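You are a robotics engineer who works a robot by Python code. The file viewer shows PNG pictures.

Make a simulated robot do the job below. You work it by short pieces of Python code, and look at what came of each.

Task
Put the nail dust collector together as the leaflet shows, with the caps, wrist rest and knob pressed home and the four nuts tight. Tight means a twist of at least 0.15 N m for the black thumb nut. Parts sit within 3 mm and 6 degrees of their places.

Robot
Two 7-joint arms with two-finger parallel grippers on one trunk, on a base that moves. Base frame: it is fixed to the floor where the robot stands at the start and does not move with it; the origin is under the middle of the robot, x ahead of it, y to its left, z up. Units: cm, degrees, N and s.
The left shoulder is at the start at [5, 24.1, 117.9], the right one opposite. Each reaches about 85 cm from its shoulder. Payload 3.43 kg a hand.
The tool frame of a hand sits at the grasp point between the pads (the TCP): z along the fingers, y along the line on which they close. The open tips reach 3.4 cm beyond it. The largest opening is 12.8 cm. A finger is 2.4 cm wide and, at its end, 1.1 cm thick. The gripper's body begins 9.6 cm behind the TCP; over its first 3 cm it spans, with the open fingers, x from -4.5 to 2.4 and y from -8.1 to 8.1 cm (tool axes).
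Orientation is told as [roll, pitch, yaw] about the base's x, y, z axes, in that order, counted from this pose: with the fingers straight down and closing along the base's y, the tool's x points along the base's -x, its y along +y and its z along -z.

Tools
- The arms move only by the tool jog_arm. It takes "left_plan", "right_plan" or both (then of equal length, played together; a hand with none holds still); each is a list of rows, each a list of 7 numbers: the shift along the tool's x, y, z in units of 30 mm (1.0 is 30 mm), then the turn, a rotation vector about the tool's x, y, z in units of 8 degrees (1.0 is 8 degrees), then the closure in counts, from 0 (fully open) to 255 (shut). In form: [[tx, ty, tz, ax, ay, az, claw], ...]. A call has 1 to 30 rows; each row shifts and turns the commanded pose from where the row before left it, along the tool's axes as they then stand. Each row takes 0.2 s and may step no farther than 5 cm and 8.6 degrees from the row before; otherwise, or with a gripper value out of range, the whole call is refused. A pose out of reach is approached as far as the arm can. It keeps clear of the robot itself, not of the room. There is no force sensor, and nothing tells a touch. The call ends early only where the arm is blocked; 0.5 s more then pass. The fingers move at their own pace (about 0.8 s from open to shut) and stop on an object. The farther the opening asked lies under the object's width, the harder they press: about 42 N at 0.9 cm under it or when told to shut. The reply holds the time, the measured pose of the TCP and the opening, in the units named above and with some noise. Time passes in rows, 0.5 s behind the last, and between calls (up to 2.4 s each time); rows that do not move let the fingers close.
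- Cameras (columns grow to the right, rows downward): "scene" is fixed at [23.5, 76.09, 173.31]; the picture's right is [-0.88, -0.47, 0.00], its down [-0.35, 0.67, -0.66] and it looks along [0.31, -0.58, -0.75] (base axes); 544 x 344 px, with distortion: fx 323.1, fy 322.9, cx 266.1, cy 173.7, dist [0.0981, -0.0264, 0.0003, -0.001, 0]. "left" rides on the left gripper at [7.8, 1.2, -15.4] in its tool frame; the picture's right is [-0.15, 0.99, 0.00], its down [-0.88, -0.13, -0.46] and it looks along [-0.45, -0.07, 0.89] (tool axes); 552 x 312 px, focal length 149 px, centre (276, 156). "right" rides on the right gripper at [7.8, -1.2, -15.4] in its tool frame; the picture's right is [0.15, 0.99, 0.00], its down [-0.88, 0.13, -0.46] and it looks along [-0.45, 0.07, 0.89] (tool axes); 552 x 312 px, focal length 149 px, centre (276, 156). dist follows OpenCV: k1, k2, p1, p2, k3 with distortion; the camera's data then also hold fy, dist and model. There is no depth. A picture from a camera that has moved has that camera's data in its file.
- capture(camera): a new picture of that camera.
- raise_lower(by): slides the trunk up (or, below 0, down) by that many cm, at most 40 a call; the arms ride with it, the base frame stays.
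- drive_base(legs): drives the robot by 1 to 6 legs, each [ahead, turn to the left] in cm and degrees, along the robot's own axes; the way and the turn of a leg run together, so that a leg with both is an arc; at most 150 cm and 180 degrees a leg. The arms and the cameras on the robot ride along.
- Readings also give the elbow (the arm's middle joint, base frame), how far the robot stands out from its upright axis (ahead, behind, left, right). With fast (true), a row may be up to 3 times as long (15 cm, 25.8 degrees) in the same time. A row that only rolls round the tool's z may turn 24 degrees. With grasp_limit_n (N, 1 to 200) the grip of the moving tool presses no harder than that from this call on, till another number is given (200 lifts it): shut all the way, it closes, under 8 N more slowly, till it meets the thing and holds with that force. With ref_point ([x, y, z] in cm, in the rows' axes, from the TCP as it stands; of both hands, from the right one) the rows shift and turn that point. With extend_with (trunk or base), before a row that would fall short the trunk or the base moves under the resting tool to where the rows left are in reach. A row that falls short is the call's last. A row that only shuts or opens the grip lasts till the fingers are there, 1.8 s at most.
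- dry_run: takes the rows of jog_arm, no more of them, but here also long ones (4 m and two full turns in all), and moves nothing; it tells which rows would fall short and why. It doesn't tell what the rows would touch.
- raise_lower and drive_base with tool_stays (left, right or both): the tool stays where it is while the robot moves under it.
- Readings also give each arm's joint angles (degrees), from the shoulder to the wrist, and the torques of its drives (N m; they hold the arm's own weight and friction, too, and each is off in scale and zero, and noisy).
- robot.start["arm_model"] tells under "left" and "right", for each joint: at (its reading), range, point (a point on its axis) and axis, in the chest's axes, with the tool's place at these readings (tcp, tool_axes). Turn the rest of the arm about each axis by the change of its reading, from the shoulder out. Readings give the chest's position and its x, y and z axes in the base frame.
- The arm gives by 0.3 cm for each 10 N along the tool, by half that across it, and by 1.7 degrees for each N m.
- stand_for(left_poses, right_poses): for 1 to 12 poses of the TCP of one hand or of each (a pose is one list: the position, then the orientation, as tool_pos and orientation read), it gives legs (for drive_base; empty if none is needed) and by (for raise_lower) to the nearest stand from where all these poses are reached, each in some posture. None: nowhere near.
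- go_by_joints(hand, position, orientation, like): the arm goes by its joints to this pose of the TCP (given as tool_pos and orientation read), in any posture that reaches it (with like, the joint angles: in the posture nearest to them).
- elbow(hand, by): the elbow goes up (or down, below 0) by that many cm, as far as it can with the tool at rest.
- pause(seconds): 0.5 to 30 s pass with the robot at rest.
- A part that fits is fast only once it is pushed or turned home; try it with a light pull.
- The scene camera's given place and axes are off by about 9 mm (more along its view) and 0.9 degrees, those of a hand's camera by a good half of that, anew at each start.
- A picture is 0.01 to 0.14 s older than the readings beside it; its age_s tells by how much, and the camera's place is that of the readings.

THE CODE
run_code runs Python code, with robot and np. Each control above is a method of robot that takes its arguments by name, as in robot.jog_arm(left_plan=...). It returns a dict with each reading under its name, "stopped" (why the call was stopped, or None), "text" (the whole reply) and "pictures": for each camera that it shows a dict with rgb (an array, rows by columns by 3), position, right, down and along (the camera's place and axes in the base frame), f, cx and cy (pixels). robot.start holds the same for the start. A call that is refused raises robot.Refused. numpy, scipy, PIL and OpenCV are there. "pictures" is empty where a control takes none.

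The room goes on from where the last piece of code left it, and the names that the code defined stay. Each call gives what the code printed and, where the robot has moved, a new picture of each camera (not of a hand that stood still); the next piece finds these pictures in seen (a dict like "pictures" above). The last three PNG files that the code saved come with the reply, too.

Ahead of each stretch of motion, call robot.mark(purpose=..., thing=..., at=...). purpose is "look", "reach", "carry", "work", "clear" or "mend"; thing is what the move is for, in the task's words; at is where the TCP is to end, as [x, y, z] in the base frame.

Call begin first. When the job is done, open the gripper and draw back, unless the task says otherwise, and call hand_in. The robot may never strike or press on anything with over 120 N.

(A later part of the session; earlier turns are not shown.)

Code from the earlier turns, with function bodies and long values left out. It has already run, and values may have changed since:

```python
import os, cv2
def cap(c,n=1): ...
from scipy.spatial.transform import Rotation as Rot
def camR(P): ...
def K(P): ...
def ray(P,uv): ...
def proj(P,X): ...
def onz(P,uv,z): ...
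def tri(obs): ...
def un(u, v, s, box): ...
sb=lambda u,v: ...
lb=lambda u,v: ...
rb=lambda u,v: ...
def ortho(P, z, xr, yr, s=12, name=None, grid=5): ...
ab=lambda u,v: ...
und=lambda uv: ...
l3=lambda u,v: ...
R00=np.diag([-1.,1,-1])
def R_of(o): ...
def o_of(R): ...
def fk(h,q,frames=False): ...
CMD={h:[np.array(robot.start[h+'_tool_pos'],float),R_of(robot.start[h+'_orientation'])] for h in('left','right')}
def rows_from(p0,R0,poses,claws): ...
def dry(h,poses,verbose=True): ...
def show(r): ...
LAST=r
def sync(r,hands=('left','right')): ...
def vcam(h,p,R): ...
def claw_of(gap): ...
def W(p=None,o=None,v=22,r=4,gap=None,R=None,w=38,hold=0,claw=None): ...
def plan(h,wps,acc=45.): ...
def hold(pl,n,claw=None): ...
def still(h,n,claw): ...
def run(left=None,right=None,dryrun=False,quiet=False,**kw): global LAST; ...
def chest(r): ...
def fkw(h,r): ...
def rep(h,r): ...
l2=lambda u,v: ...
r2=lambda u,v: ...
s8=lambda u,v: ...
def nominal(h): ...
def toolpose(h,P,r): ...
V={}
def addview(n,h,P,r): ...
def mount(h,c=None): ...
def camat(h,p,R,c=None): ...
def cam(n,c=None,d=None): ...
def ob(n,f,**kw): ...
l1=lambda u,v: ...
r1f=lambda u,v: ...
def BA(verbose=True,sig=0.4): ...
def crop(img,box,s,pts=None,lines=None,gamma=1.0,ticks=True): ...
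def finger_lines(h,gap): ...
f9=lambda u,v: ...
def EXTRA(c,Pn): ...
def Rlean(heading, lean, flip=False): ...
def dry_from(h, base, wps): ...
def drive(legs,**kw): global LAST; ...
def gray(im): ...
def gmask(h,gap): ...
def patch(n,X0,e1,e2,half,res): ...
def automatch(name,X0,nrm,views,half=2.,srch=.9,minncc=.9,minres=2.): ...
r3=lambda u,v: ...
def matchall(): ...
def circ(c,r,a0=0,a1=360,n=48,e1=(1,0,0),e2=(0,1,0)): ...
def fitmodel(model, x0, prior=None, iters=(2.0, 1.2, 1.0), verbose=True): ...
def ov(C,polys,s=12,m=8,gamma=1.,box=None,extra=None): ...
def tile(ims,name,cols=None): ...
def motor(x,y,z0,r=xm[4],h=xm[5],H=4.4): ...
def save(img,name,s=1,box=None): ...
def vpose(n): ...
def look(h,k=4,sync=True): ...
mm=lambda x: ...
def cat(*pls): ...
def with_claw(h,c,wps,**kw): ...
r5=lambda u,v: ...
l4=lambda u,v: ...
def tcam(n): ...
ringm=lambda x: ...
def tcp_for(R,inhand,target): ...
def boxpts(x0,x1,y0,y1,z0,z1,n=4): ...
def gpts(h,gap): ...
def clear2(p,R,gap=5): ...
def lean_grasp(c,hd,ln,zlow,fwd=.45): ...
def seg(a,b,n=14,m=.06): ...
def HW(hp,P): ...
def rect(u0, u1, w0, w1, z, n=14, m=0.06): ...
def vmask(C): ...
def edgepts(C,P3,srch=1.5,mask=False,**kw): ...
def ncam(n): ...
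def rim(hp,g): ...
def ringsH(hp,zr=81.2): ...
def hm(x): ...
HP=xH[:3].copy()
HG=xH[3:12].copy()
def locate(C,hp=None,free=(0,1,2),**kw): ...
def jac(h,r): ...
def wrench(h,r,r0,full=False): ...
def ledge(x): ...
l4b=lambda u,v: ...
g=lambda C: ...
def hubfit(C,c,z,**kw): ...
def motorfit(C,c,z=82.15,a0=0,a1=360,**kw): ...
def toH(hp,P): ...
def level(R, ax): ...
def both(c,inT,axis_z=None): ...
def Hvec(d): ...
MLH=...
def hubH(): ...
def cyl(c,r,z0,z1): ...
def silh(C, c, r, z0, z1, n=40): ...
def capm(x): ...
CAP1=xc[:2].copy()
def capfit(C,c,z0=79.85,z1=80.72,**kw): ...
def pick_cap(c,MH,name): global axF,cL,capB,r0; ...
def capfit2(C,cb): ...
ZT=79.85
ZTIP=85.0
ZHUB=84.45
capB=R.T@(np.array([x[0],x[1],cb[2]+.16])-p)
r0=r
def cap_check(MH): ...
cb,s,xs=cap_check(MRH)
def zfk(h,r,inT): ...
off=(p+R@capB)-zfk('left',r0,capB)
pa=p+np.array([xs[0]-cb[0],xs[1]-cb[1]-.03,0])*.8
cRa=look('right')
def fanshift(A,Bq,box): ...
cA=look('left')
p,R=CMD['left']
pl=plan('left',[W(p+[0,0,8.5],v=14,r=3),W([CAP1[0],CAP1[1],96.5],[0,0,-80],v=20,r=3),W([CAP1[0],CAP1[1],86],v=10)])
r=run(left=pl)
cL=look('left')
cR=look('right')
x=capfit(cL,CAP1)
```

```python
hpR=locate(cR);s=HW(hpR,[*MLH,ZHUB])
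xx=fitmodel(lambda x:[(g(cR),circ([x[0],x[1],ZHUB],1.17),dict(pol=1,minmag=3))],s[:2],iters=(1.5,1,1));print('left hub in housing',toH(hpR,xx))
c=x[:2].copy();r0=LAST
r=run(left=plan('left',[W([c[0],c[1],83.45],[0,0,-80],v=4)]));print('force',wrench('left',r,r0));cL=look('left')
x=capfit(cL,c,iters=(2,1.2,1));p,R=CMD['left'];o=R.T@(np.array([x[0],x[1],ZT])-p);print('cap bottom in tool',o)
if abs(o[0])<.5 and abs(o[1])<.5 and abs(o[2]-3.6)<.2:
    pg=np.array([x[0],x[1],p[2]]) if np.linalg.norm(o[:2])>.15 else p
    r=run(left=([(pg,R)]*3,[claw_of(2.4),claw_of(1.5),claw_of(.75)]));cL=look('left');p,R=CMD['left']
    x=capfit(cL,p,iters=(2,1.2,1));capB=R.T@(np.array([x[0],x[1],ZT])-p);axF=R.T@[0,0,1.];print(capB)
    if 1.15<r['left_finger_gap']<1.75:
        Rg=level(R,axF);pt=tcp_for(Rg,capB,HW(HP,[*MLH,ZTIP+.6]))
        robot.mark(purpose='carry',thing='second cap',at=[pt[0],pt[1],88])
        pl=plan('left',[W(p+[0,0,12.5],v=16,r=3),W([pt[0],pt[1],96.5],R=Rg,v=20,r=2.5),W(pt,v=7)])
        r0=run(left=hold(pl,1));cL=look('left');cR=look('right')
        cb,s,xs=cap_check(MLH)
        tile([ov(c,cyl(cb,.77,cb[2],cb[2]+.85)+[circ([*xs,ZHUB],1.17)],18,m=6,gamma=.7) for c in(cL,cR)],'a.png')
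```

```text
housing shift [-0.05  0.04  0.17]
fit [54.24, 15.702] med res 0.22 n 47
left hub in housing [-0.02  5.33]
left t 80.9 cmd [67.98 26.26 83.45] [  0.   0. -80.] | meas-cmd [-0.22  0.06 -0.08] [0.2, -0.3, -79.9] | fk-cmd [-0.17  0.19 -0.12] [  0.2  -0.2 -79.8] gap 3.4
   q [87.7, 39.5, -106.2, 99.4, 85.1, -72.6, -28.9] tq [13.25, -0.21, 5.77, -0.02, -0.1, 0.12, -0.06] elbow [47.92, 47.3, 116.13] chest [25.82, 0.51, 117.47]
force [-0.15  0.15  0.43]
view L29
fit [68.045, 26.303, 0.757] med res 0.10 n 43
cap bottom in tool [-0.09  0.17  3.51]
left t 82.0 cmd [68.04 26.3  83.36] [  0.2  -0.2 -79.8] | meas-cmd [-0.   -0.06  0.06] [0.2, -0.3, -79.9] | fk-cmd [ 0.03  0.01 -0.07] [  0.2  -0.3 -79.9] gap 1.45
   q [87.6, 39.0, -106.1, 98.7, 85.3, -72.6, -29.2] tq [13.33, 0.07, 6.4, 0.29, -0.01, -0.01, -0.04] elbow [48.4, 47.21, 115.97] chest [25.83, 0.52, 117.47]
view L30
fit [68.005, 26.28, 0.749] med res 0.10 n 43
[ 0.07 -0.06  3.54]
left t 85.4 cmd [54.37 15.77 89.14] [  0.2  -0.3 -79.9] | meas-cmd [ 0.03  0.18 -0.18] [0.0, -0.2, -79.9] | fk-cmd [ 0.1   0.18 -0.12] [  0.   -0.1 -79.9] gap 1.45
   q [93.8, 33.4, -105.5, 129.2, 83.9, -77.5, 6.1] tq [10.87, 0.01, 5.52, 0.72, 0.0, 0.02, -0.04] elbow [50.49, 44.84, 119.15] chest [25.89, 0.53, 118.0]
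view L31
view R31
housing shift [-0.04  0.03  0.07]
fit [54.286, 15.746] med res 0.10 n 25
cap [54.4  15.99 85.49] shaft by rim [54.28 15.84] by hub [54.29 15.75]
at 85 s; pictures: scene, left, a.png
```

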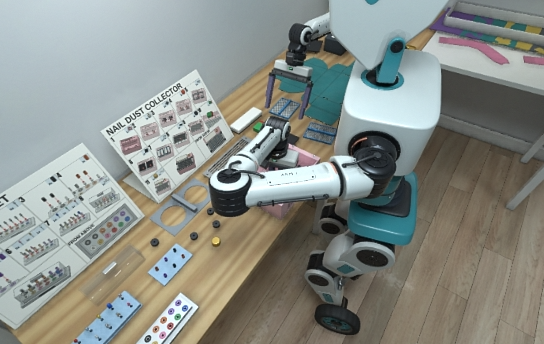

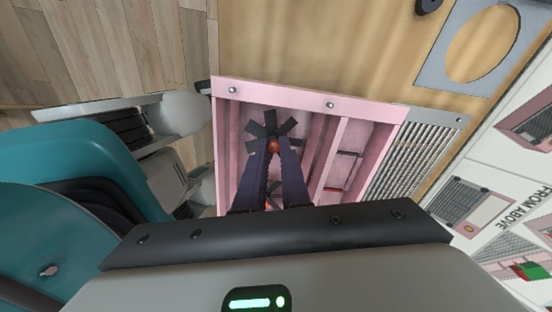

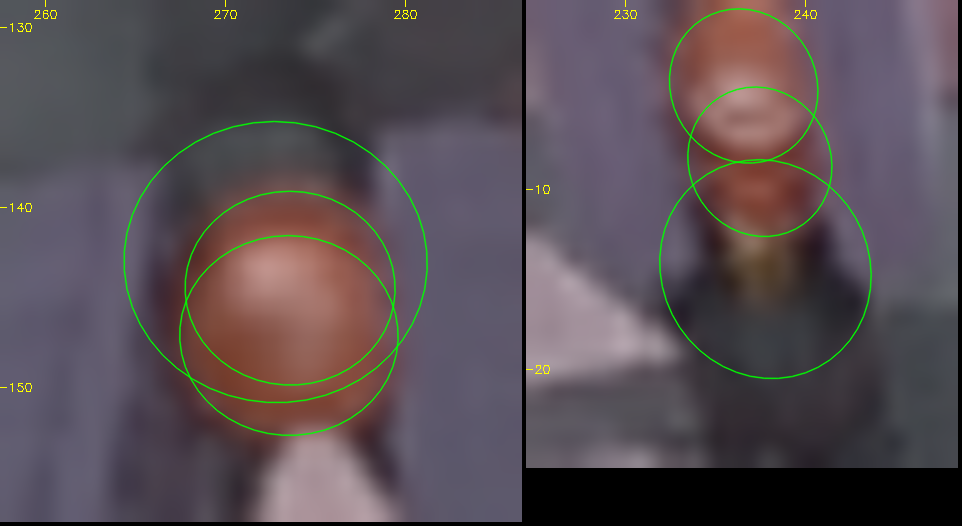

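```python
p,R=CMD['left'];t=(2*xs+s[:2])/3
r0=run(left=plan('left',[W(p+[.9*(t[0]-cb[0]),.9*(t[1]-cb[1]),-.3],v=2)]));cL=look('left');cb,s,xs=cap_check(MLH);t=(2*xs+s[:2])/3
if np.linalg.norm(t-cb[:2])<.16:
    p,R=CMD['left'];off=(p+R@capB)-zfk('left',r0,capB)
    pa=p+np.array([.6*(t[0]-cb[0]),.6*(t[1]-cb[1]),0]);dz=84.45-cb[2]
    r=run(left=plan('left',[W(pa+[0,0,-.1],v=2,r=0),W(pa+[0,0,dz],v=1.5)]));F=wrench('left',r,r0);z=zfk('left',r,capB)+off;print('force',F,'cap bottom',z)
    if z[2]<84.7 and F[2]<8:
        robot.mark(purpose='work',thing='second cap (press home, light pull)',at=list(pa+[0,0,dz]))
        r=run(left=plan('left',[W(pa+[0,0,dz-1.0],v=1.5)]));print('force',wrench('left',r,r0),'cap bottom',zfk('left',r,capB)+off)
        cA=look('left',sync=False);cRa=look('right')
        r=run(left=plan('left',[W(pa+[0,0,dz+.35],v=2.5)]));print('force',wrench('left',r,r0),'cap bottom',zfk('left',r,capB)+off)
        cL=look('left',sync=False);cR=look('right')
        print('blade shift in left cam',fanshift(cA,cL,(255,104,305,132)),'cap',fanshift(cA,cL,(264,137,284,157)),'right cam',fanshift(cRa,cR,(216,22,262,46)))
        tile([crop(c['rgb'],(240,100,310,175),7,gamma=.7) for c in(cA,cL)]+[crop(c['rgb'],(210,0,265,50),9,gamma=.7) for c in(cRa,cR)],'a.png',2)
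```

```text
left t 86.0 cmd [54.36 15.76 88.73] [ -0.   -0.2 -79.9] | meas-cmd [-0.08 -0.09  0.27] [0.1, -0.2, -79.9] | fk-cmd [-0.02  0.03  0.19] [ -0.   -0.1 -79.9] gap 1.45
   q [93.6, 33.1, -105.5, 129.3, 83.7, -77.5, 6.6] tq [10.54, 0.07, 5.1, 0.7, -0.03, 0.02, 0.04] elbow [50.4, 44.81, 119.49] chest [25.89, 0.52, 117.99]
view L32
housing shift [-0.12 -0.03  0.04]
fit [54.11, 15.721] med res 0.10 n 27
cap [54.25 15.73 85.35] shaft by rim [54.19 15.79] by hub [54.11 15.72]
left t 87.4 cmd [54.25 15.69 87.99] [  0.   -0.1 -79.9] | meas-cmd [0.   0.11 0.13] [0.0, -0.2, -79.9] | fk-cmd [ 0.17 -0.1   0.09] [  0.1  -0.2 -79.8] gap 1.45
   q [93.8, 32.7, -107.1, 129.0, 82.8, -76.1, 6.9] tq [10.97, -0.27, 5.1, 0.46, -0.11, 0.02, 0.01] elbow [50.59, 44.7, 119.06] chest [25.9, 0.36, 117.79]
force [-0.43 -0.03 -0.4 ] cap bottom [54.34 15.53 84.51]
left t 88.4 cmd [54.25 15.69 86.99] [  0.   -0.1 -79.9] | meas-cmd [ 0.21 -0.07  1.04] [0.4, -0.2, -80.0] | fk-cmd [0.22 0.01 1.09] [  0.3  -0.2 -79.9] gap 1.45
   q [93.6, 32.6, -107.1, 128.9, 82.5, -76.1, 6.9] tq [4.59, 0.16, 0.19, -0.55, -0.56, 0.52, -0.02] elbow [50.49, 44.69, 118.95] chest [25.85, 0.5, 117.85]
force [-2.41  2.1  24.  ] cap bottom [54.39 15.64 84.5 ]
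view L33
view R32
left t 89.4 cmd [54.25 15.69 88.34] [  0.   -0.1 -79.9] | meas-cmd [-0.03 -0.08  0.02] [0.1, -0.2, -80.0] | fk-cmd [-0.02 -0.06  0.03] [  0.1  -0.1 -79.9] gap 1.45
   q [93.9, 32.7, -106.6, 129.3, 83.2, -76.6, 7.0] tq [11.57, 0.4, 6.11, 0.57, 0.09, 0.05, -0.06] elbow [50.42, 44.81, 119.18] chest [25.85, 0.45, 117.81]
force [ 0.22 -0.   -4.13] cap bottom [54.15 15.58 84.8 ]
view L34
view R33
blade shift in left cam [ 0.11 -0.12] cap [0.07 0.1 ] right cam [-0.97 -0.86]
at 90 s; pictures: scene, left, a.png
```

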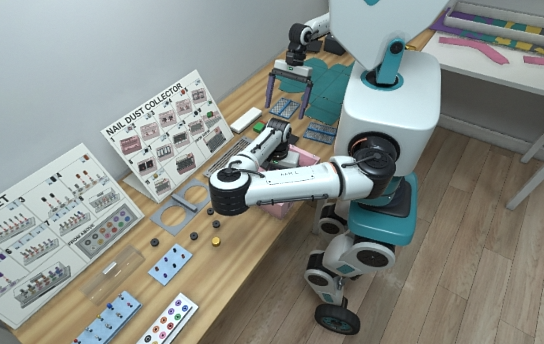

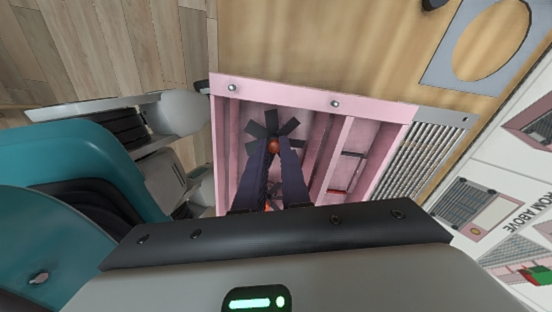

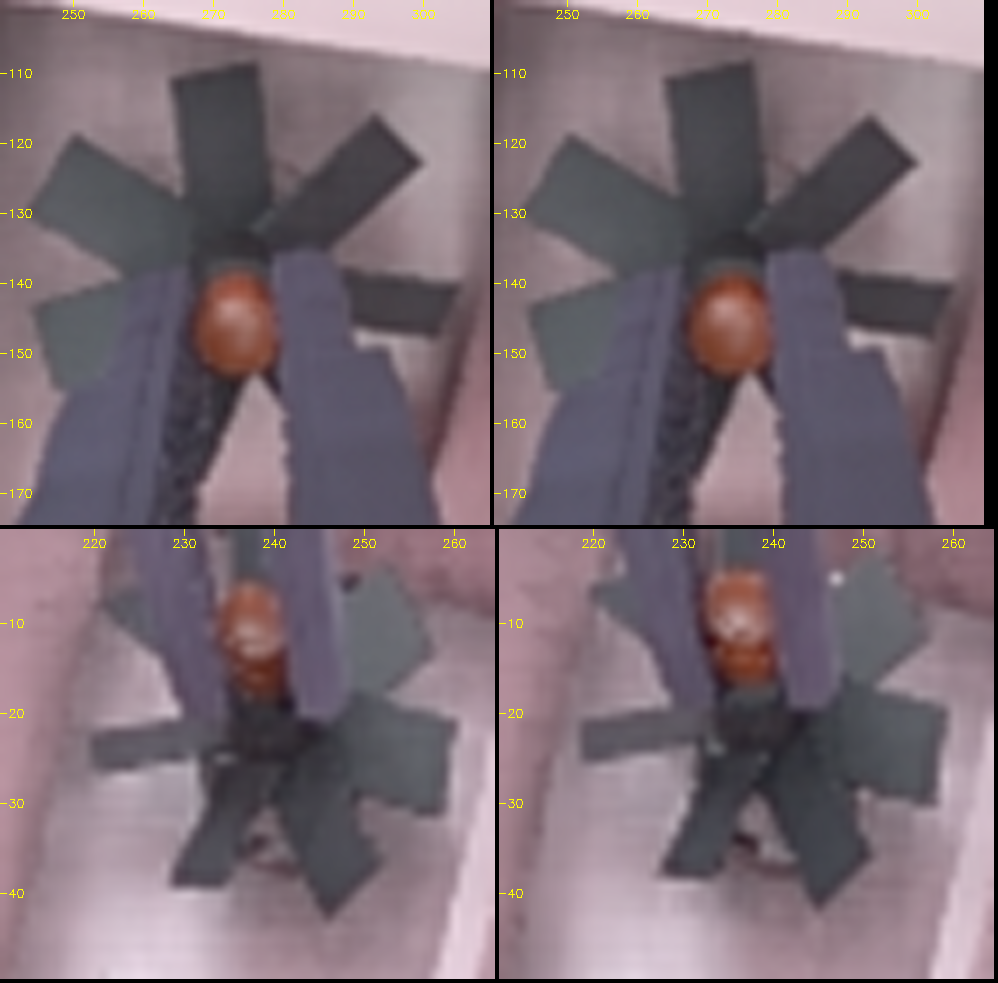

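```python
r=run(left=plan('left',[W(pa+[0,0,dz-.06],v=2)]));print('force',wrench('left',r,r0),'cap bottom',zfk('left',r,capB)+off)
BCH=dict(ch=(-1,0,1),pol=1,mask=True,minmag=6)
def baf(bp,g):
    hu,hw,zt_,lu,lw,zh=g
    return [HW(bp,s) for s in rect(-hu,hu,-hw,hw,zt_)],[HW(bp,s) for s in rect(-lu,lu,-lw,lw,zh,m=.1)]
vs=[ncam(n) for n in('L4','L5','L19','L28','L2','R14')]
def bm(x):
    o=[]
    for C in vs:
        pl_,hd=baf(x[:3],x[3:9]);o+=[(C,s,BCH) for s in pl_]
        o+=[(C,s,dict(pol=1,mask=True,minmag=10)) for s in hd]
    return o
xb=fitmodel(bm,[81.3,33.7,-6.5,5.97,10.88,80.12,5.2,.6,82.6],iters=(3,2,1.2,1))
BP=xb[:3].copy();BG=xb[3:].copy()
tile([ov(C,sum(baf(BP,BG),[]),5,m=6) for C in (vs[0],vs[2],vs[5])],'a.png')
```

```text
left t 90.4 cmd [54.25 15.69 87.93] [  0.   -0.1 -79.9] | meas-cmd [ 0.04 -0.04  0.15] [0.0, -0.3, -80.0] | fk-cmd [ 0.06 -0.04  0.14] [  0.   -0.2 -79.8] gap 1.45
   q [93.5, 32.7, -106.9, 129.0, 82.7, -76.3, 6.9] tq [10.38, 0.32, 5.51, 0.85, -0.1, 0.05, 0.04] elbow [50.56, 44.74, 119.06] chest [25.84, 0.45, 117.83]
force [-0.15  0.2  -0.33] cap bottom [54.22 15.59 84.49]
fit [81.349, 33.694, -6.347, 6.185, 10.948, 80.027, 5.65, 0.699, 82.169] med res 0.29 n 513
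at 90 s; pictures: scene, left, a.png
```

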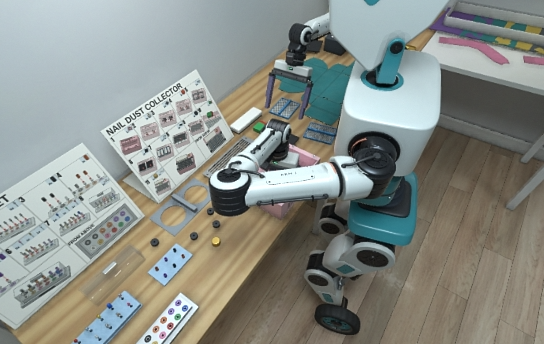

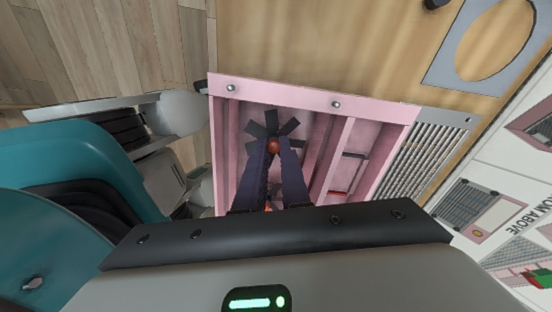

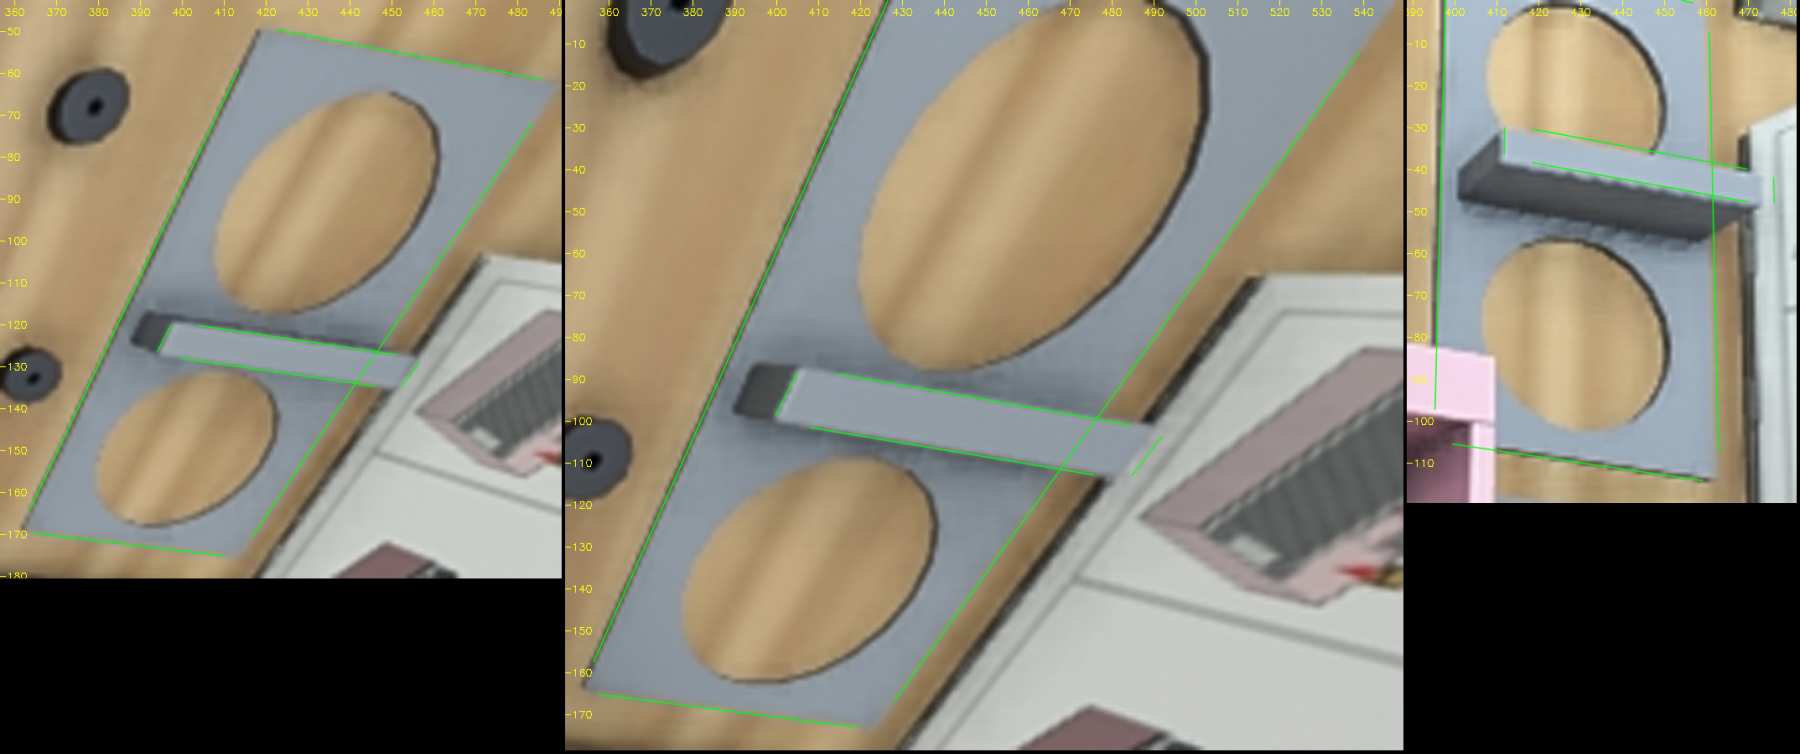

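```python
p,R=CMD['left']
robot.mark(purpose='clear',thing='second cap',at=list(p+[0,0,8]))
r=run(left=still('left',2,claw_of(3.6)),quiet=True);cA=look('left')
robot.mark(purpose='reach',thing='grey fan plate',at=[BP[0],BP[1],84.0])
p,R=CMD['left']
pl=plan('left',[W(p+[0,0,8.5],v=14,r=3),W([BP[0]-3,BP[1]-2,96],[0,0,-14],v=20,r=4),W([BP[0],BP[1],88],[0,0,BP[2]],v=12)])
d=run(left=pl,dryrun=True)
if 'every row' in d['text']:
    r=run(left=pl);cL=look('left');cR=look('right')
    tile([ov(cL,sum(baf(BP,BG),[]),7,m=6),crop(cR['rgb'],(195,0,265,100),6,gamma=.7)],'a.png')
```

```text
view L35
17 rows; every row is in reach
left t 95.2 cmd [81.35 33.69 88.  ] [ 0.   0.  -6.3] | meas-cmd [0.04 0.05 0.07] [0.0, 0.0, -6.5] | fk-cmd [0.08 0.12 0.03] [-0.   0.1 -6.4] gap 3.65
   q [89.9, 25.5, -103.3, 55.1, 97.7, -79.1, 12.4] tq [18.01, 0.55, 4.59, -0.54, -0.11, 0.03, 0.05] elbow [53.08, 41.52, 117.41] chest [25.81, 0.44, 117.58]
view L36
view R34
at 95 s; pictures: scene, left, a.png
```

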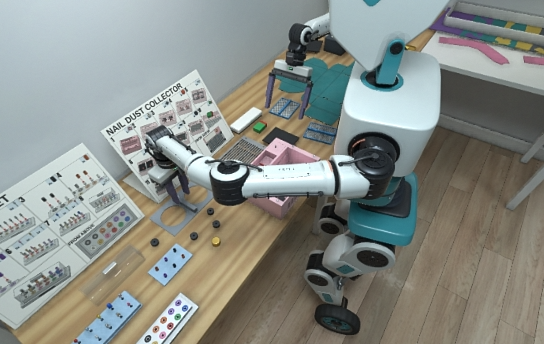

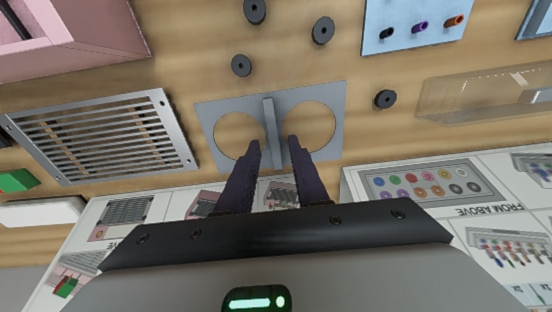

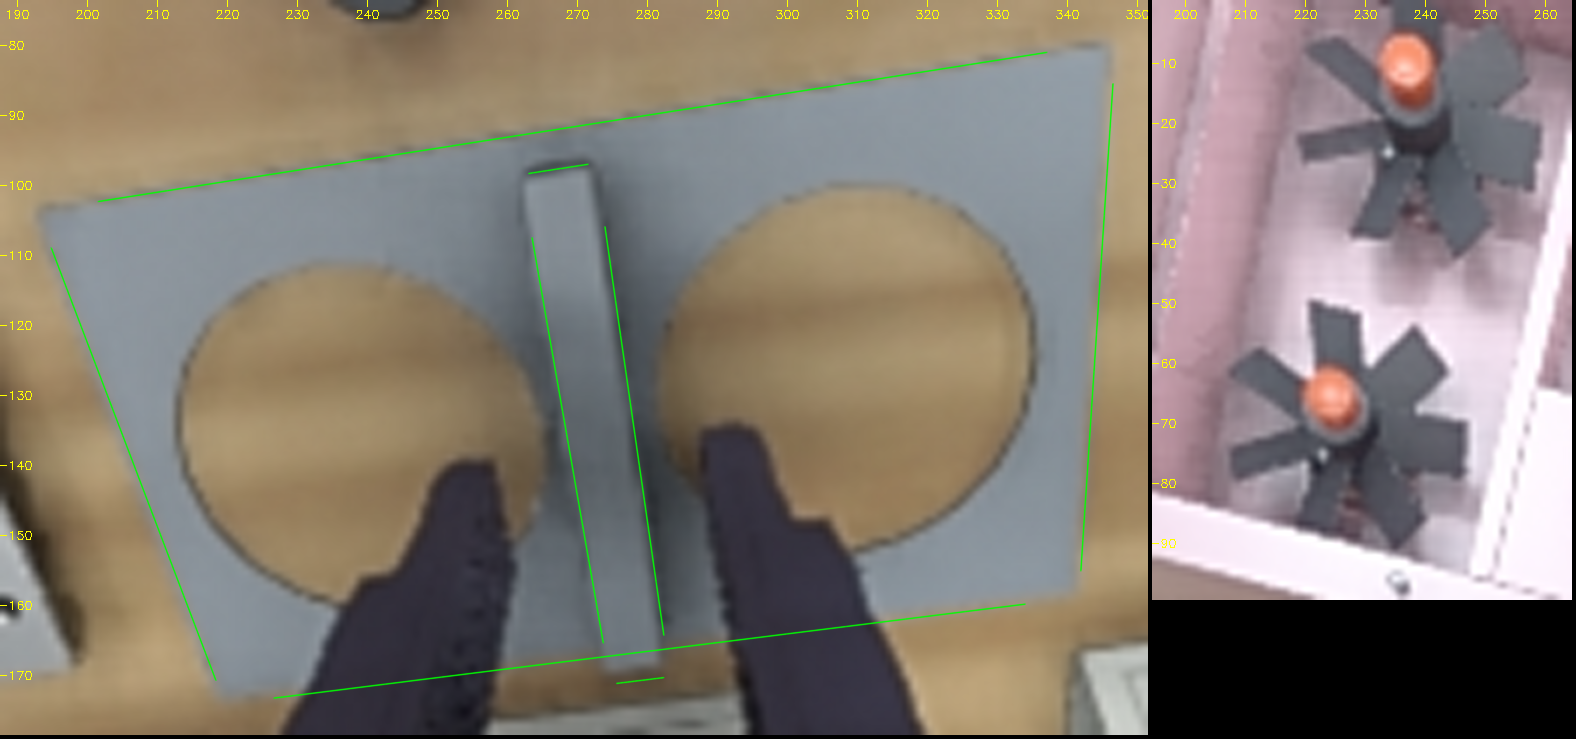

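```python
def baffit(C,bp,z,free=False,ch=(-1,0,1),sides=(0,1,2,3),iters=(2.5,1.2,1)):
    def m(x):
        gg=BG.copy();gg[2]=z
        if free: gg[:2]=x[3:5]
        return [(C,s,dict(BCH,ch=ch)) for i,s in enumerate(baf(x[:3],gg)[0]) if i in sides]
    return fitmodel(m,list(bp)+(list(BG[:2]) if free else []),iters=iters)
x=baffit(cL,BP,80.1,True);BG[:2]=x[3:5];BP=x[:3];r0=LAST
r=run(left=plan('left',[W([BP[0],BP[1],84.1],[0,0,BP[2]],v=5)]));print('force',wrench('left',r,r0));cL=look('left')
x=baffit(cL,BP,80.1,True);p,R=CMD['left'];o=R.T@(np.array([x[0],x[1],80.1])-p);print('plate in tool',o,x[2]-o_of(R)[2])
if abs(o[0])<.6 and abs(o[1])<.6:
    pg=np.array([x[0],x[1],p[2]]);Rg=R_of([0,0,x[2]])
    r=run(left=([(pg,Rg)]*3,[claw_of(2.4),claw_of(1.4),claw_of(.5)]));cL=look('left');p,R=CMD['left']
    x=baffit(cL,x[:3],80.1,True);BG[:2]=x[3:5]
    def Rz(a): return Rot.from_euler('z',a,degrees=True).as_matrix()
    bT=R.T@(np.array([x[0],x[1],80.1])-p);bR=R.T@Rz(x[2]);print(bT,Rot.from_matrix(R00.T@bR).as_rotvec(degrees=True))
    if 1.0<r['left_finger_gap']<1.6:
        Rg=Rz(HP[2])@bR.T;pt=tcp_for(Rg,bT,[HP[0],HP[1],88.52+.3+.7])
        robot.mark(purpose='carry',thing='grey fan plate',at=[pt[0],pt[1],90])
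        pl=plan('left',[W(p+[-1,0,12.5],v=12,r=4),W([pt[0],pt[1],96.5],R=Rg,v=18,r=1.5),W(pt,v=5)])
        d=run(left=pl,dryrun=True)
        if 'every row' in d['text']:
            r0=run(left=hold(pl,1));cL=look('left');cR=look('right')
            p,R=CMD['left'];c=p+R@bT;Rb=R@bR;th=np.degrees(np.arctan2(Rb[1,0],Rb[0,0]));gg=BG.copy();gg[2]=c[2];gg[5]=c[2]+2.1
            save(ov(cL,baf([c[0],c[1],th],gg)[0],7,box=(150,40,390,215),extra=[q for q,o in rim(HP,HG)[:4]]),'a.png')
```

```text
fit [81.253, 33.618, -6.33, 6.136, 10.935] med res 0.09 n 44
left t 96.6 cmd [81.25 33.62 84.1 ] [ 0.   0.  -6.3] | meas-cmd [ 0.09  0.1  -0.08] [0.0, 0.0, -6.4] | fk-cmd [ 0.03  0.01 -0.19] [ 0.   0.1 -6.5] gap 3.65
   q [85.5, 24.3, -103.3, 53.0, 95.9, -75.6, 11.9] tq [16.74, -0.45, 5.08, -0.79, -0.05, 0.04, -0.03] elbow [53.29, 40.99, 115.09] chest [25.81, 0.43, 117.58]
force [-0.17  0.69  1.72]
view L37
fit [81.28, 33.705, -6.322, 6.099, 10.908] med res 0.09 n 42
plate in tool [0.06 0.05 3.85] 0.10105097812902564
left t 98.2 cmd [81.28 33.7  83.95] [ 0.   0.  -6.3] | meas-cmd [-0.09  0.03  0.08] [0.0, 0.0, -6.0] | fk-cmd [-0.15  0.09  0.02] [ 0.1  0.1 -6. ] gap 1.39
   q [86.5, 24.6, -105.3, 53.8, 97.4, -74.7, 12.6] tq [17.31, -0.29, 5.21, -0.77, -0.02, -0.1, -0.02] elbow [53.04, 41.21, 115.08] chest [25.79, 0.5, 117.56]
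view L38
fit [81.298, 33.743, -6.157, 6.148, 10.965] med res 0.09 n 44
[-0.11 -0.02  3.92] [-0.03 -0.06 -0.17]
19 rows; every row is in reach
left t 102.6 cmd [53.63 10.39 93.44] [ 0.   0.1 -6.2] | meas-cmd [-0.04 -0.06  0.24] [0.0, 0.0, -6.5] | fk-cmd [-0.12  0.18  0.09] [-0.   0.1 -6.4] gap 1.39
   q [103.0, 22.1, -102.6, 127.3, 95.2, -76.7, 86.8] tq [10.79, -0.2, 5.65, -0.93, -0.05, -0.02, -0.06] elbow [53.16, 39.83, 123.96] chest [25.82, 0.55, 117.64]
view L39
view R35
at 103 s; pictures: scene, left, a.png
```

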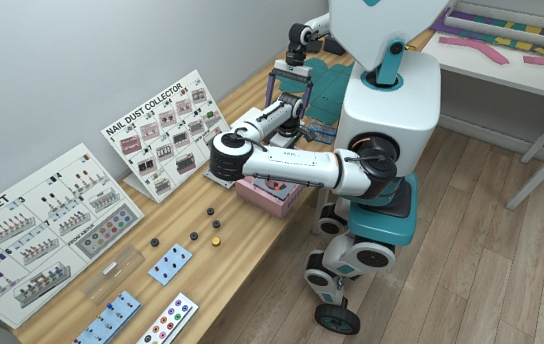

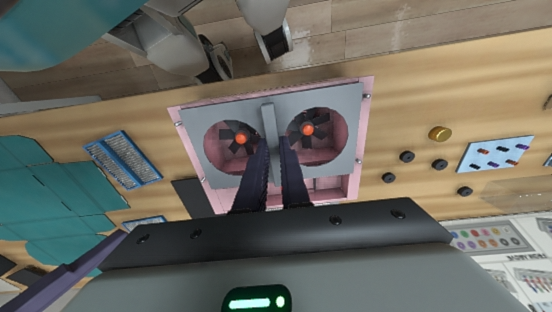

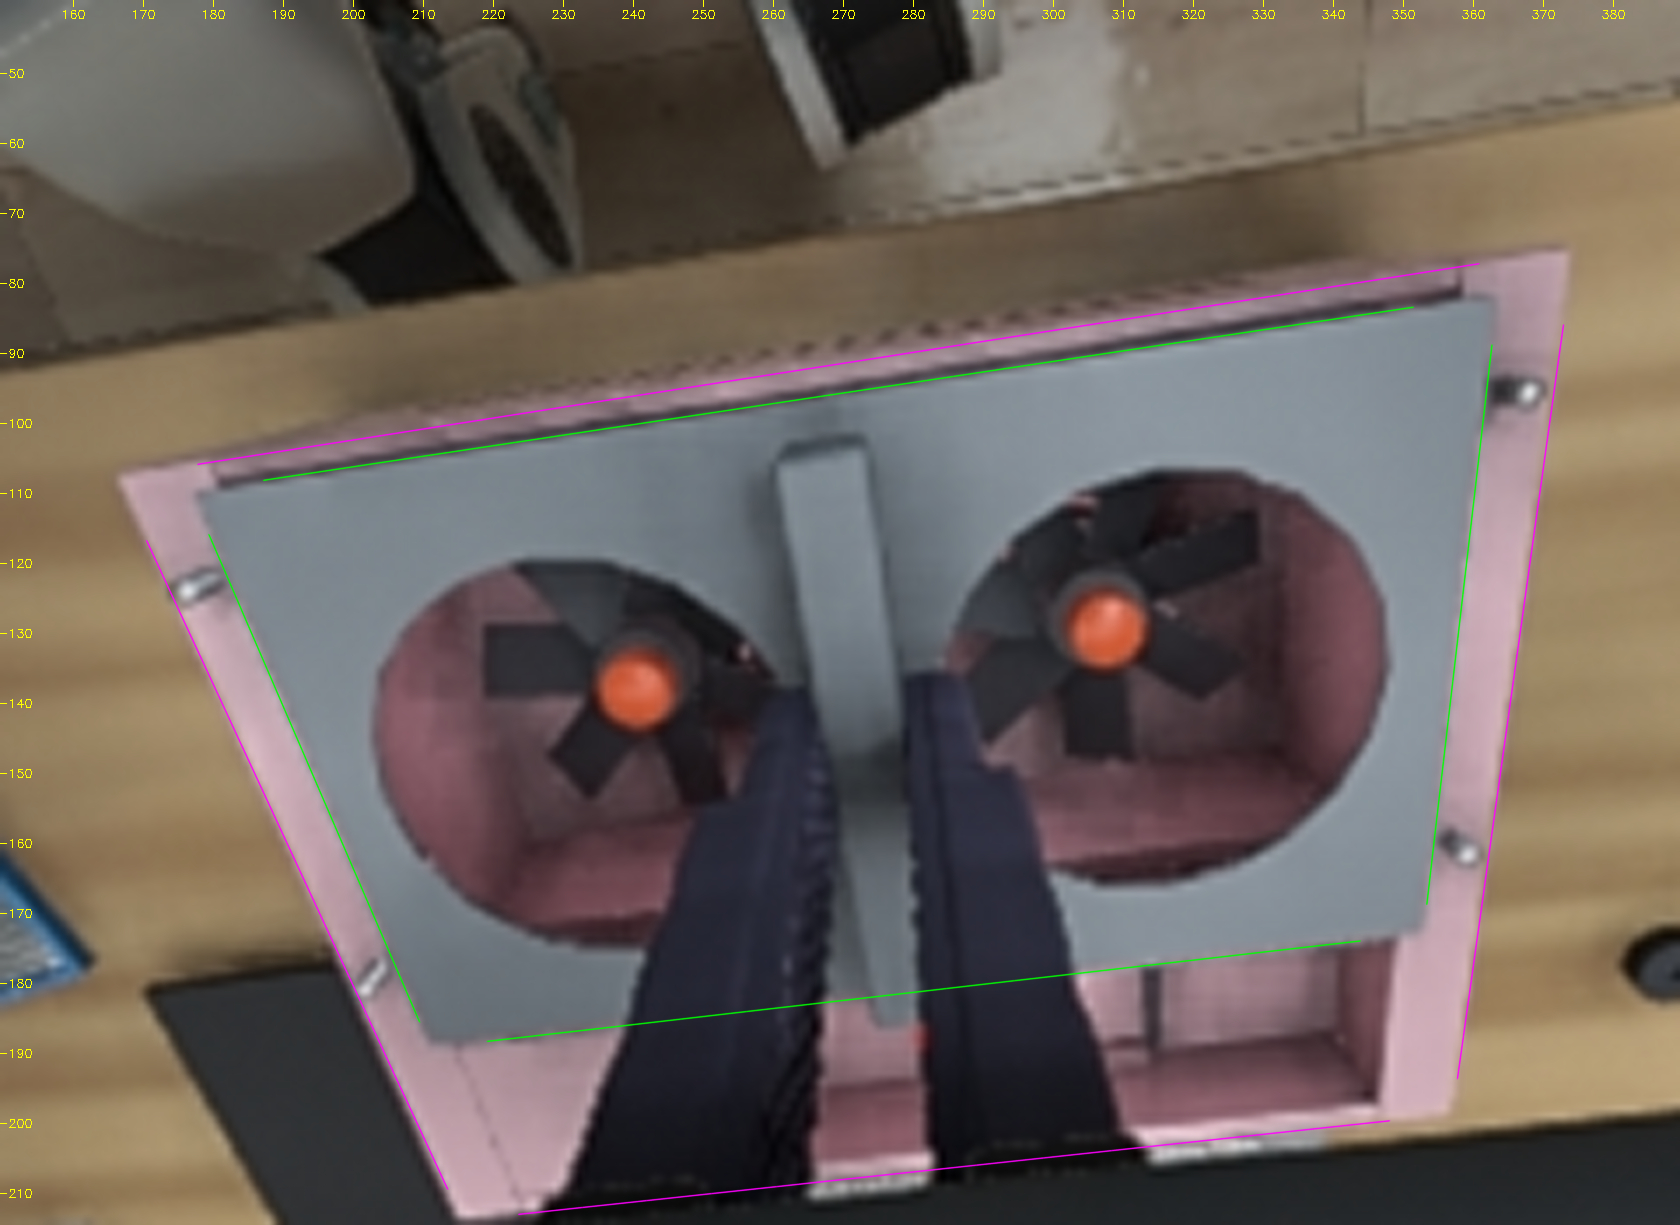

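```python
def loc_outer(C,hp=None,sel=(0,2,3,9,10),iters=(2,1.2,1)):
    hp=HP if hp is None else hp
    x=fitmodel(lambda x:[(C,P,dict(op,mask=True,minmag=6)) for i,(P,op) in enumerate(rim(x[:3],HG)) if i in sel],hp,iters=iters,verbose=False,prior=[1,1,.5]);print('housing shift',x-hp);return x
def plate_state():
    p,R=CMD['left'];c=p+R@bT;Rb=R@bR;th=np.degrees(np.arctan2(Rb[1,0],Rb[0,0]))
    x=baffit(cL,[c[0],c[1],th],c[2],True,ch=(-1,.6,.4),iters=(1.5,1));hp=loc_outer(cL)
    print('z',c[2].round(2),'tilt',np.degrees(Rb[:2,2]),'plate in housing: held',toH(hp,c),round(th-hp[2],2),'seen',toH(hp,x),round(x[2]-hp[2],2));return c,th,x,hp
c,th,x,hp=plate_state()
hpR=loc_outer(cR,sel=(0,1,3,8,9));xR=baffit(cR,[c[0],c[1],th],c[2],False,ch=(-1,.6,.4),iters=(2,1.2,1));print('right cam',toH(hpR,xR),xR[2]-hpR[2])
gg=BG.copy();gg[2]=c[2]
tile([ov(cR,baf(xR,gg)[0],6,box=(165,0,300,125),extra=[q for q,o in rim(hpR,HG)[:4]]),crop(cL['rgb'],(335,70,380,110),16,lines=[proj(cL,q) for q,o in rim(hp,HG)[:8]])],'a.png')
```

```text
fit [53.674, 10.433, -6.596, 6.173, 10.943] med res 0.11 n 41
housing shift [-0.07 -0.02 -0.03]
z 89.64 tilt [-0.03  0.07] plate in housing: held [0.02 0.09] -0.19 seen [0.01 0.09] -0.18
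housing shift [-0.13  0.02  0.02]
fit [53.529, 10.509, -6.536] med res 0.14 n 29
right cam [-0.08  0.12] -0.1612123702494621
at 103 s; pictures: a.png
```

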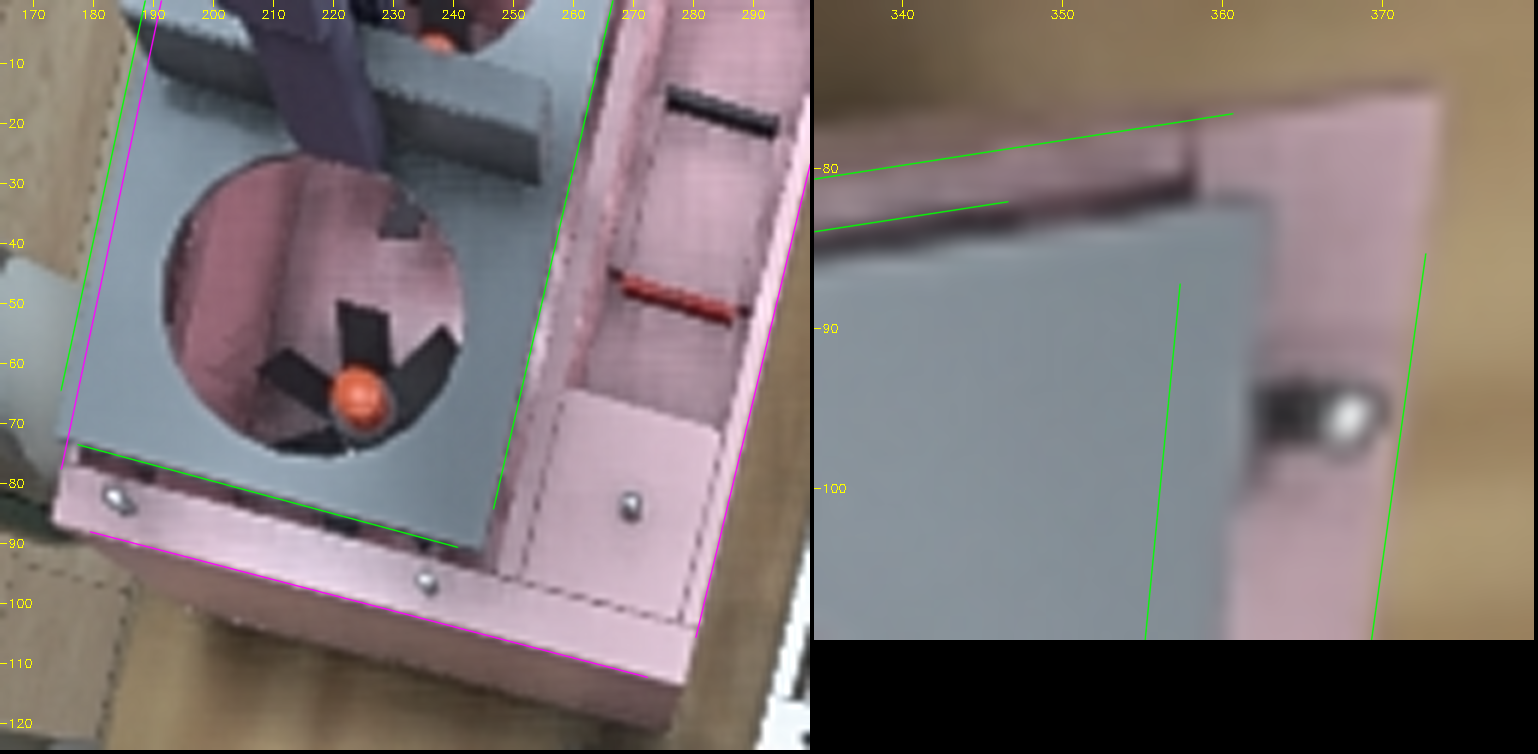

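```python
p,R=CMD['left'];pa=p+Hvec([.02,-.1]);Rg=Rz(.17)@R
r=run(left=plan('left',[W(pa+[0,0,-.5],R=Rg,v=2,r=0),W(pa+[0,0,-1.15],v=1.5)]));print('wrench',wrench('left',r,r0,True),wrench('left',r,r0));keep=[CMD['left'][0].copy(),CMD['left'][1].copy()]
cL=look('left');cR=look('right');c,th,x,hp=plate_state()
tile([crop(cR['rgb'],(165,0,300,125),5),crop(cL['rgb'],(160,65,385,210),5)],'a.png')
```

```text
left t 103.7 cmd [53.59 10.36 92.42] [-0.   0.  -6.3] | meas-cmd [-0.09  0.01 -0.2 ] [0.0, 0.0, -6.5] | fk-cmd [-0.09 -0.01 -0.12] [ 0.   0.  -6.5] gap 1.39
   q [101.6, 21.3, -103.9, 127.0, 93.0, -75.9, 87.5] tq [10.85, 0.59, 5.64, -0.26, -0.02, 0.03, 0.0] elbow [53.56, 39.45, 123.25] chest [25.82, 0.55, 117.64]
wrench [ 2.39 -3.98 -0.61  0.99  0.54 -0.06] [ 0.39 -0.06 -0.45]
view L40
view R36
fit [53.693, 10.297, -6.453, 6.206, 11.015] med res 0.08 n 44
housing shift [-0.08 -0.02 -0.04]
z 88.36 tilt [-0.05  0.02] plate in housing: held [-0.02 -0.08] -0.21 seen [ 0.05 -0.04] -0.02
at 104 s; pictures: scene, left, a.png
```

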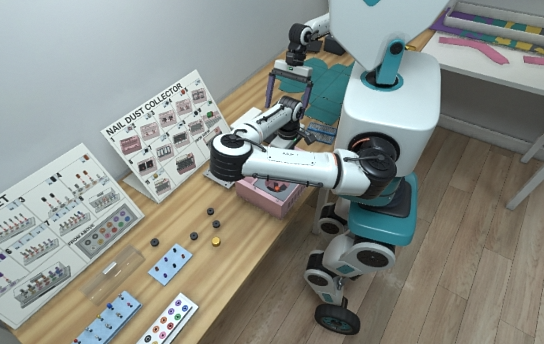

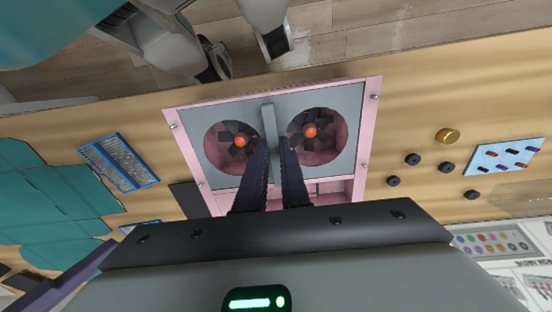

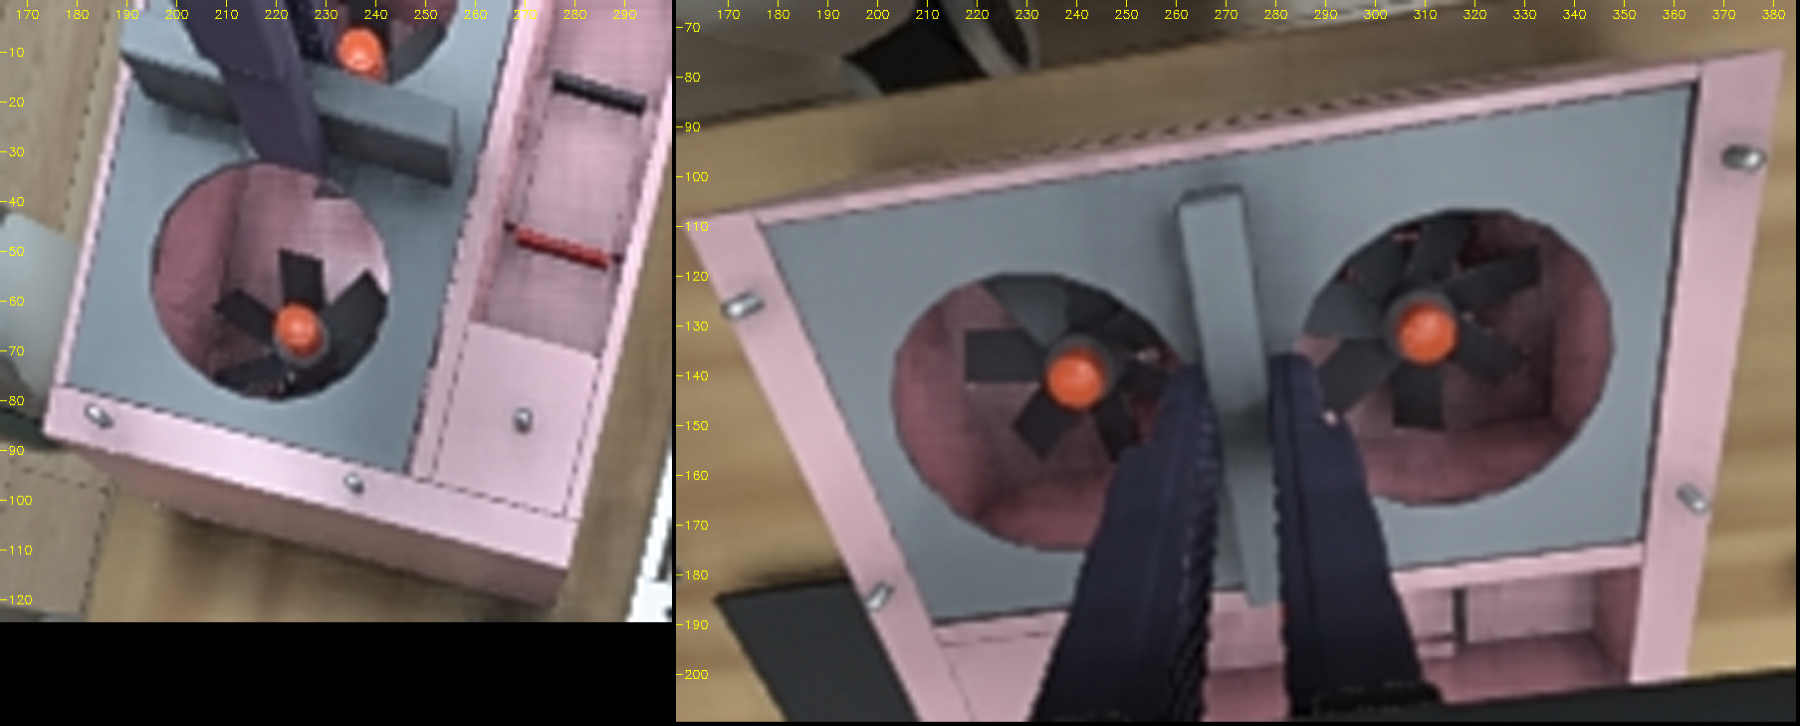

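```python
p,R=CMD['left'];off=(p+R@bT)-zfk('left',LAST,bT);r0=LAST
r=run(left=plan('left',[W(p+Hvec([0,.03])+[0,0,85.85-c[2]],v=2.5)]));F=wrench('left',r,r0);print('force',F,'plate top',zfk('left',r,bT)+off)
for i in range(2):
    if F[2]>2.5: break
    r=run(left=plan('left',[W(CMD['left'][0]+[0,0,-.25],v=1.5)]));F=wrench('left',r,r0);print('force',F,'plate top',zfk('left',r,bT)+off)
cL=look('left',sync=False);cR=look('right');hp=loc_outer(cL)
tile([crop(cR['rgb'],(165,0,300,125),5),crop(cL['rgb'],(140,55,405,215),4)],'a.png')
```

```text
left t 105.2 cmd [53.52 10.32 89.77] [ 0.   0.  -6.5] | meas-cmd [-0.02 -0.11 -0.08] [0.0, 0.0, -6.5] | fk-cmd [ 0.04 -0.01 -0.  ] [-0.  -0.1 -6.4] gap 1.39
   q [98.7, 20.6, -106.7, 126.4, 88.5, -74.2, 88.4] tq [10.1, -0.02, 5.11, 0.62, 0.2, 0.15, 0.01] elbow [54.0, 39.18, 121.59] chest [25.82, 0.55, 117.64]
force [1.34 0.46 1.73] plate top [53.68 10.22 85.83]
left t 105.5 cmd [53.52 10.32 89.52] [ 0.   0.  -6.5] | meas-cmd [-0.03 -0.12  0.17] [0.0, 0.0, -6.5] | fk-cmd [-0.05 -0.01  0.24] [-0.1  0.  -6.5] gap 1.39
   q [98.6, 20.6, -106.7, 126.4, 88.5, -74.2, 88.3] tq [8.2, -0.15, 3.51, -0.5, -0.18, 0.32, -0.1] elbow [54.0, 39.18, 121.59] chest [25.77, 0.55, 117.66]
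force [-0.52  1.46 10.56] plate top [53.59 10.21 85.82]
view L41
view R37
housing shift [-0.06 -0.11 -0.14]
at 106 s; pictures: scene, left, a.png
```

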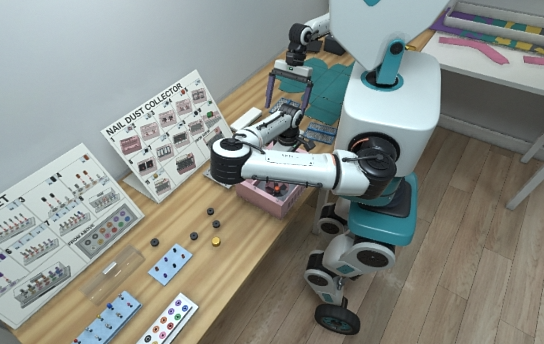

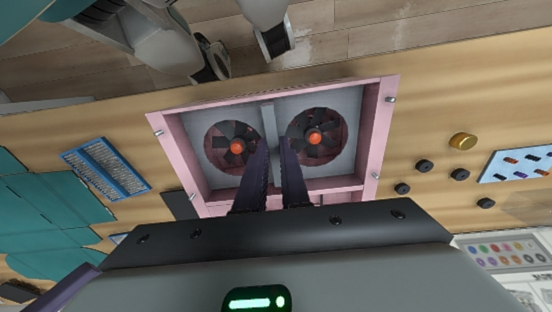

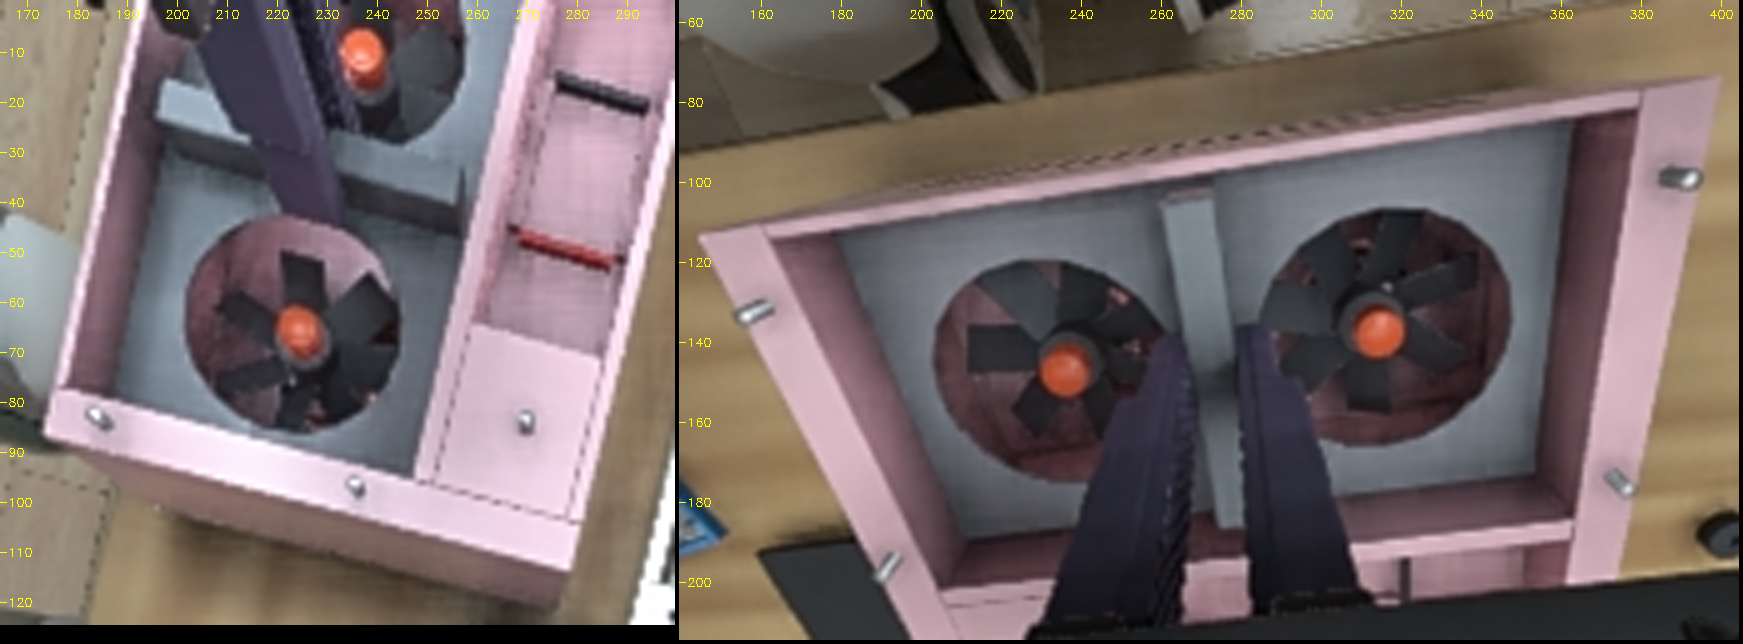

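```python
ZPL=85.82
vs=[ncam(n) for n in('R37','R2','R1','L2','L41','L39','L0')]
PCH=dict(pol=-1,mask=True,minmag=8)
def padl(x,z=None): return [HW(x[:3],s) for s in rect(-x[3],x[3],-x[4],x[4],x[5] if z is None else z)]
sel={'R37':(0,1,2,3),'R2':(0,1,2,3),'R1':(0,1),'L2':(0,1),'L41':(0,),'L39':(0,),'L0':(0,1)}
xp=fitmodel(lambda x:[(C,s,PCH) for C in vs for i,s in enumerate(padl(x)) if i in sel[C['name']]],[66.1,-10.7,-6.4,5.9,4.85,81.35],iters=(2.5,1.2,1))
tile([ov(vs[0],padl(xp),9,gamma=.6),ov(vs[4],padl(xp),14,box=(152,178,200,205),gamma=.5),crop(vs[6]['rgb'],(203,182,235,216),16,gamma=.5),crop(V['R0']['rgb'],(246,172,282,202),16,gamma=.5),crop(V['S0']['rgb'],(295,33,330,58),20,gamma=.5)],'a.png',3)
```

```text
fit [66.128, -10.693, -6.38, 5.983, 4.978, 81.506] med res 0.20 n 184
at 106 s; pictures: a.png
```

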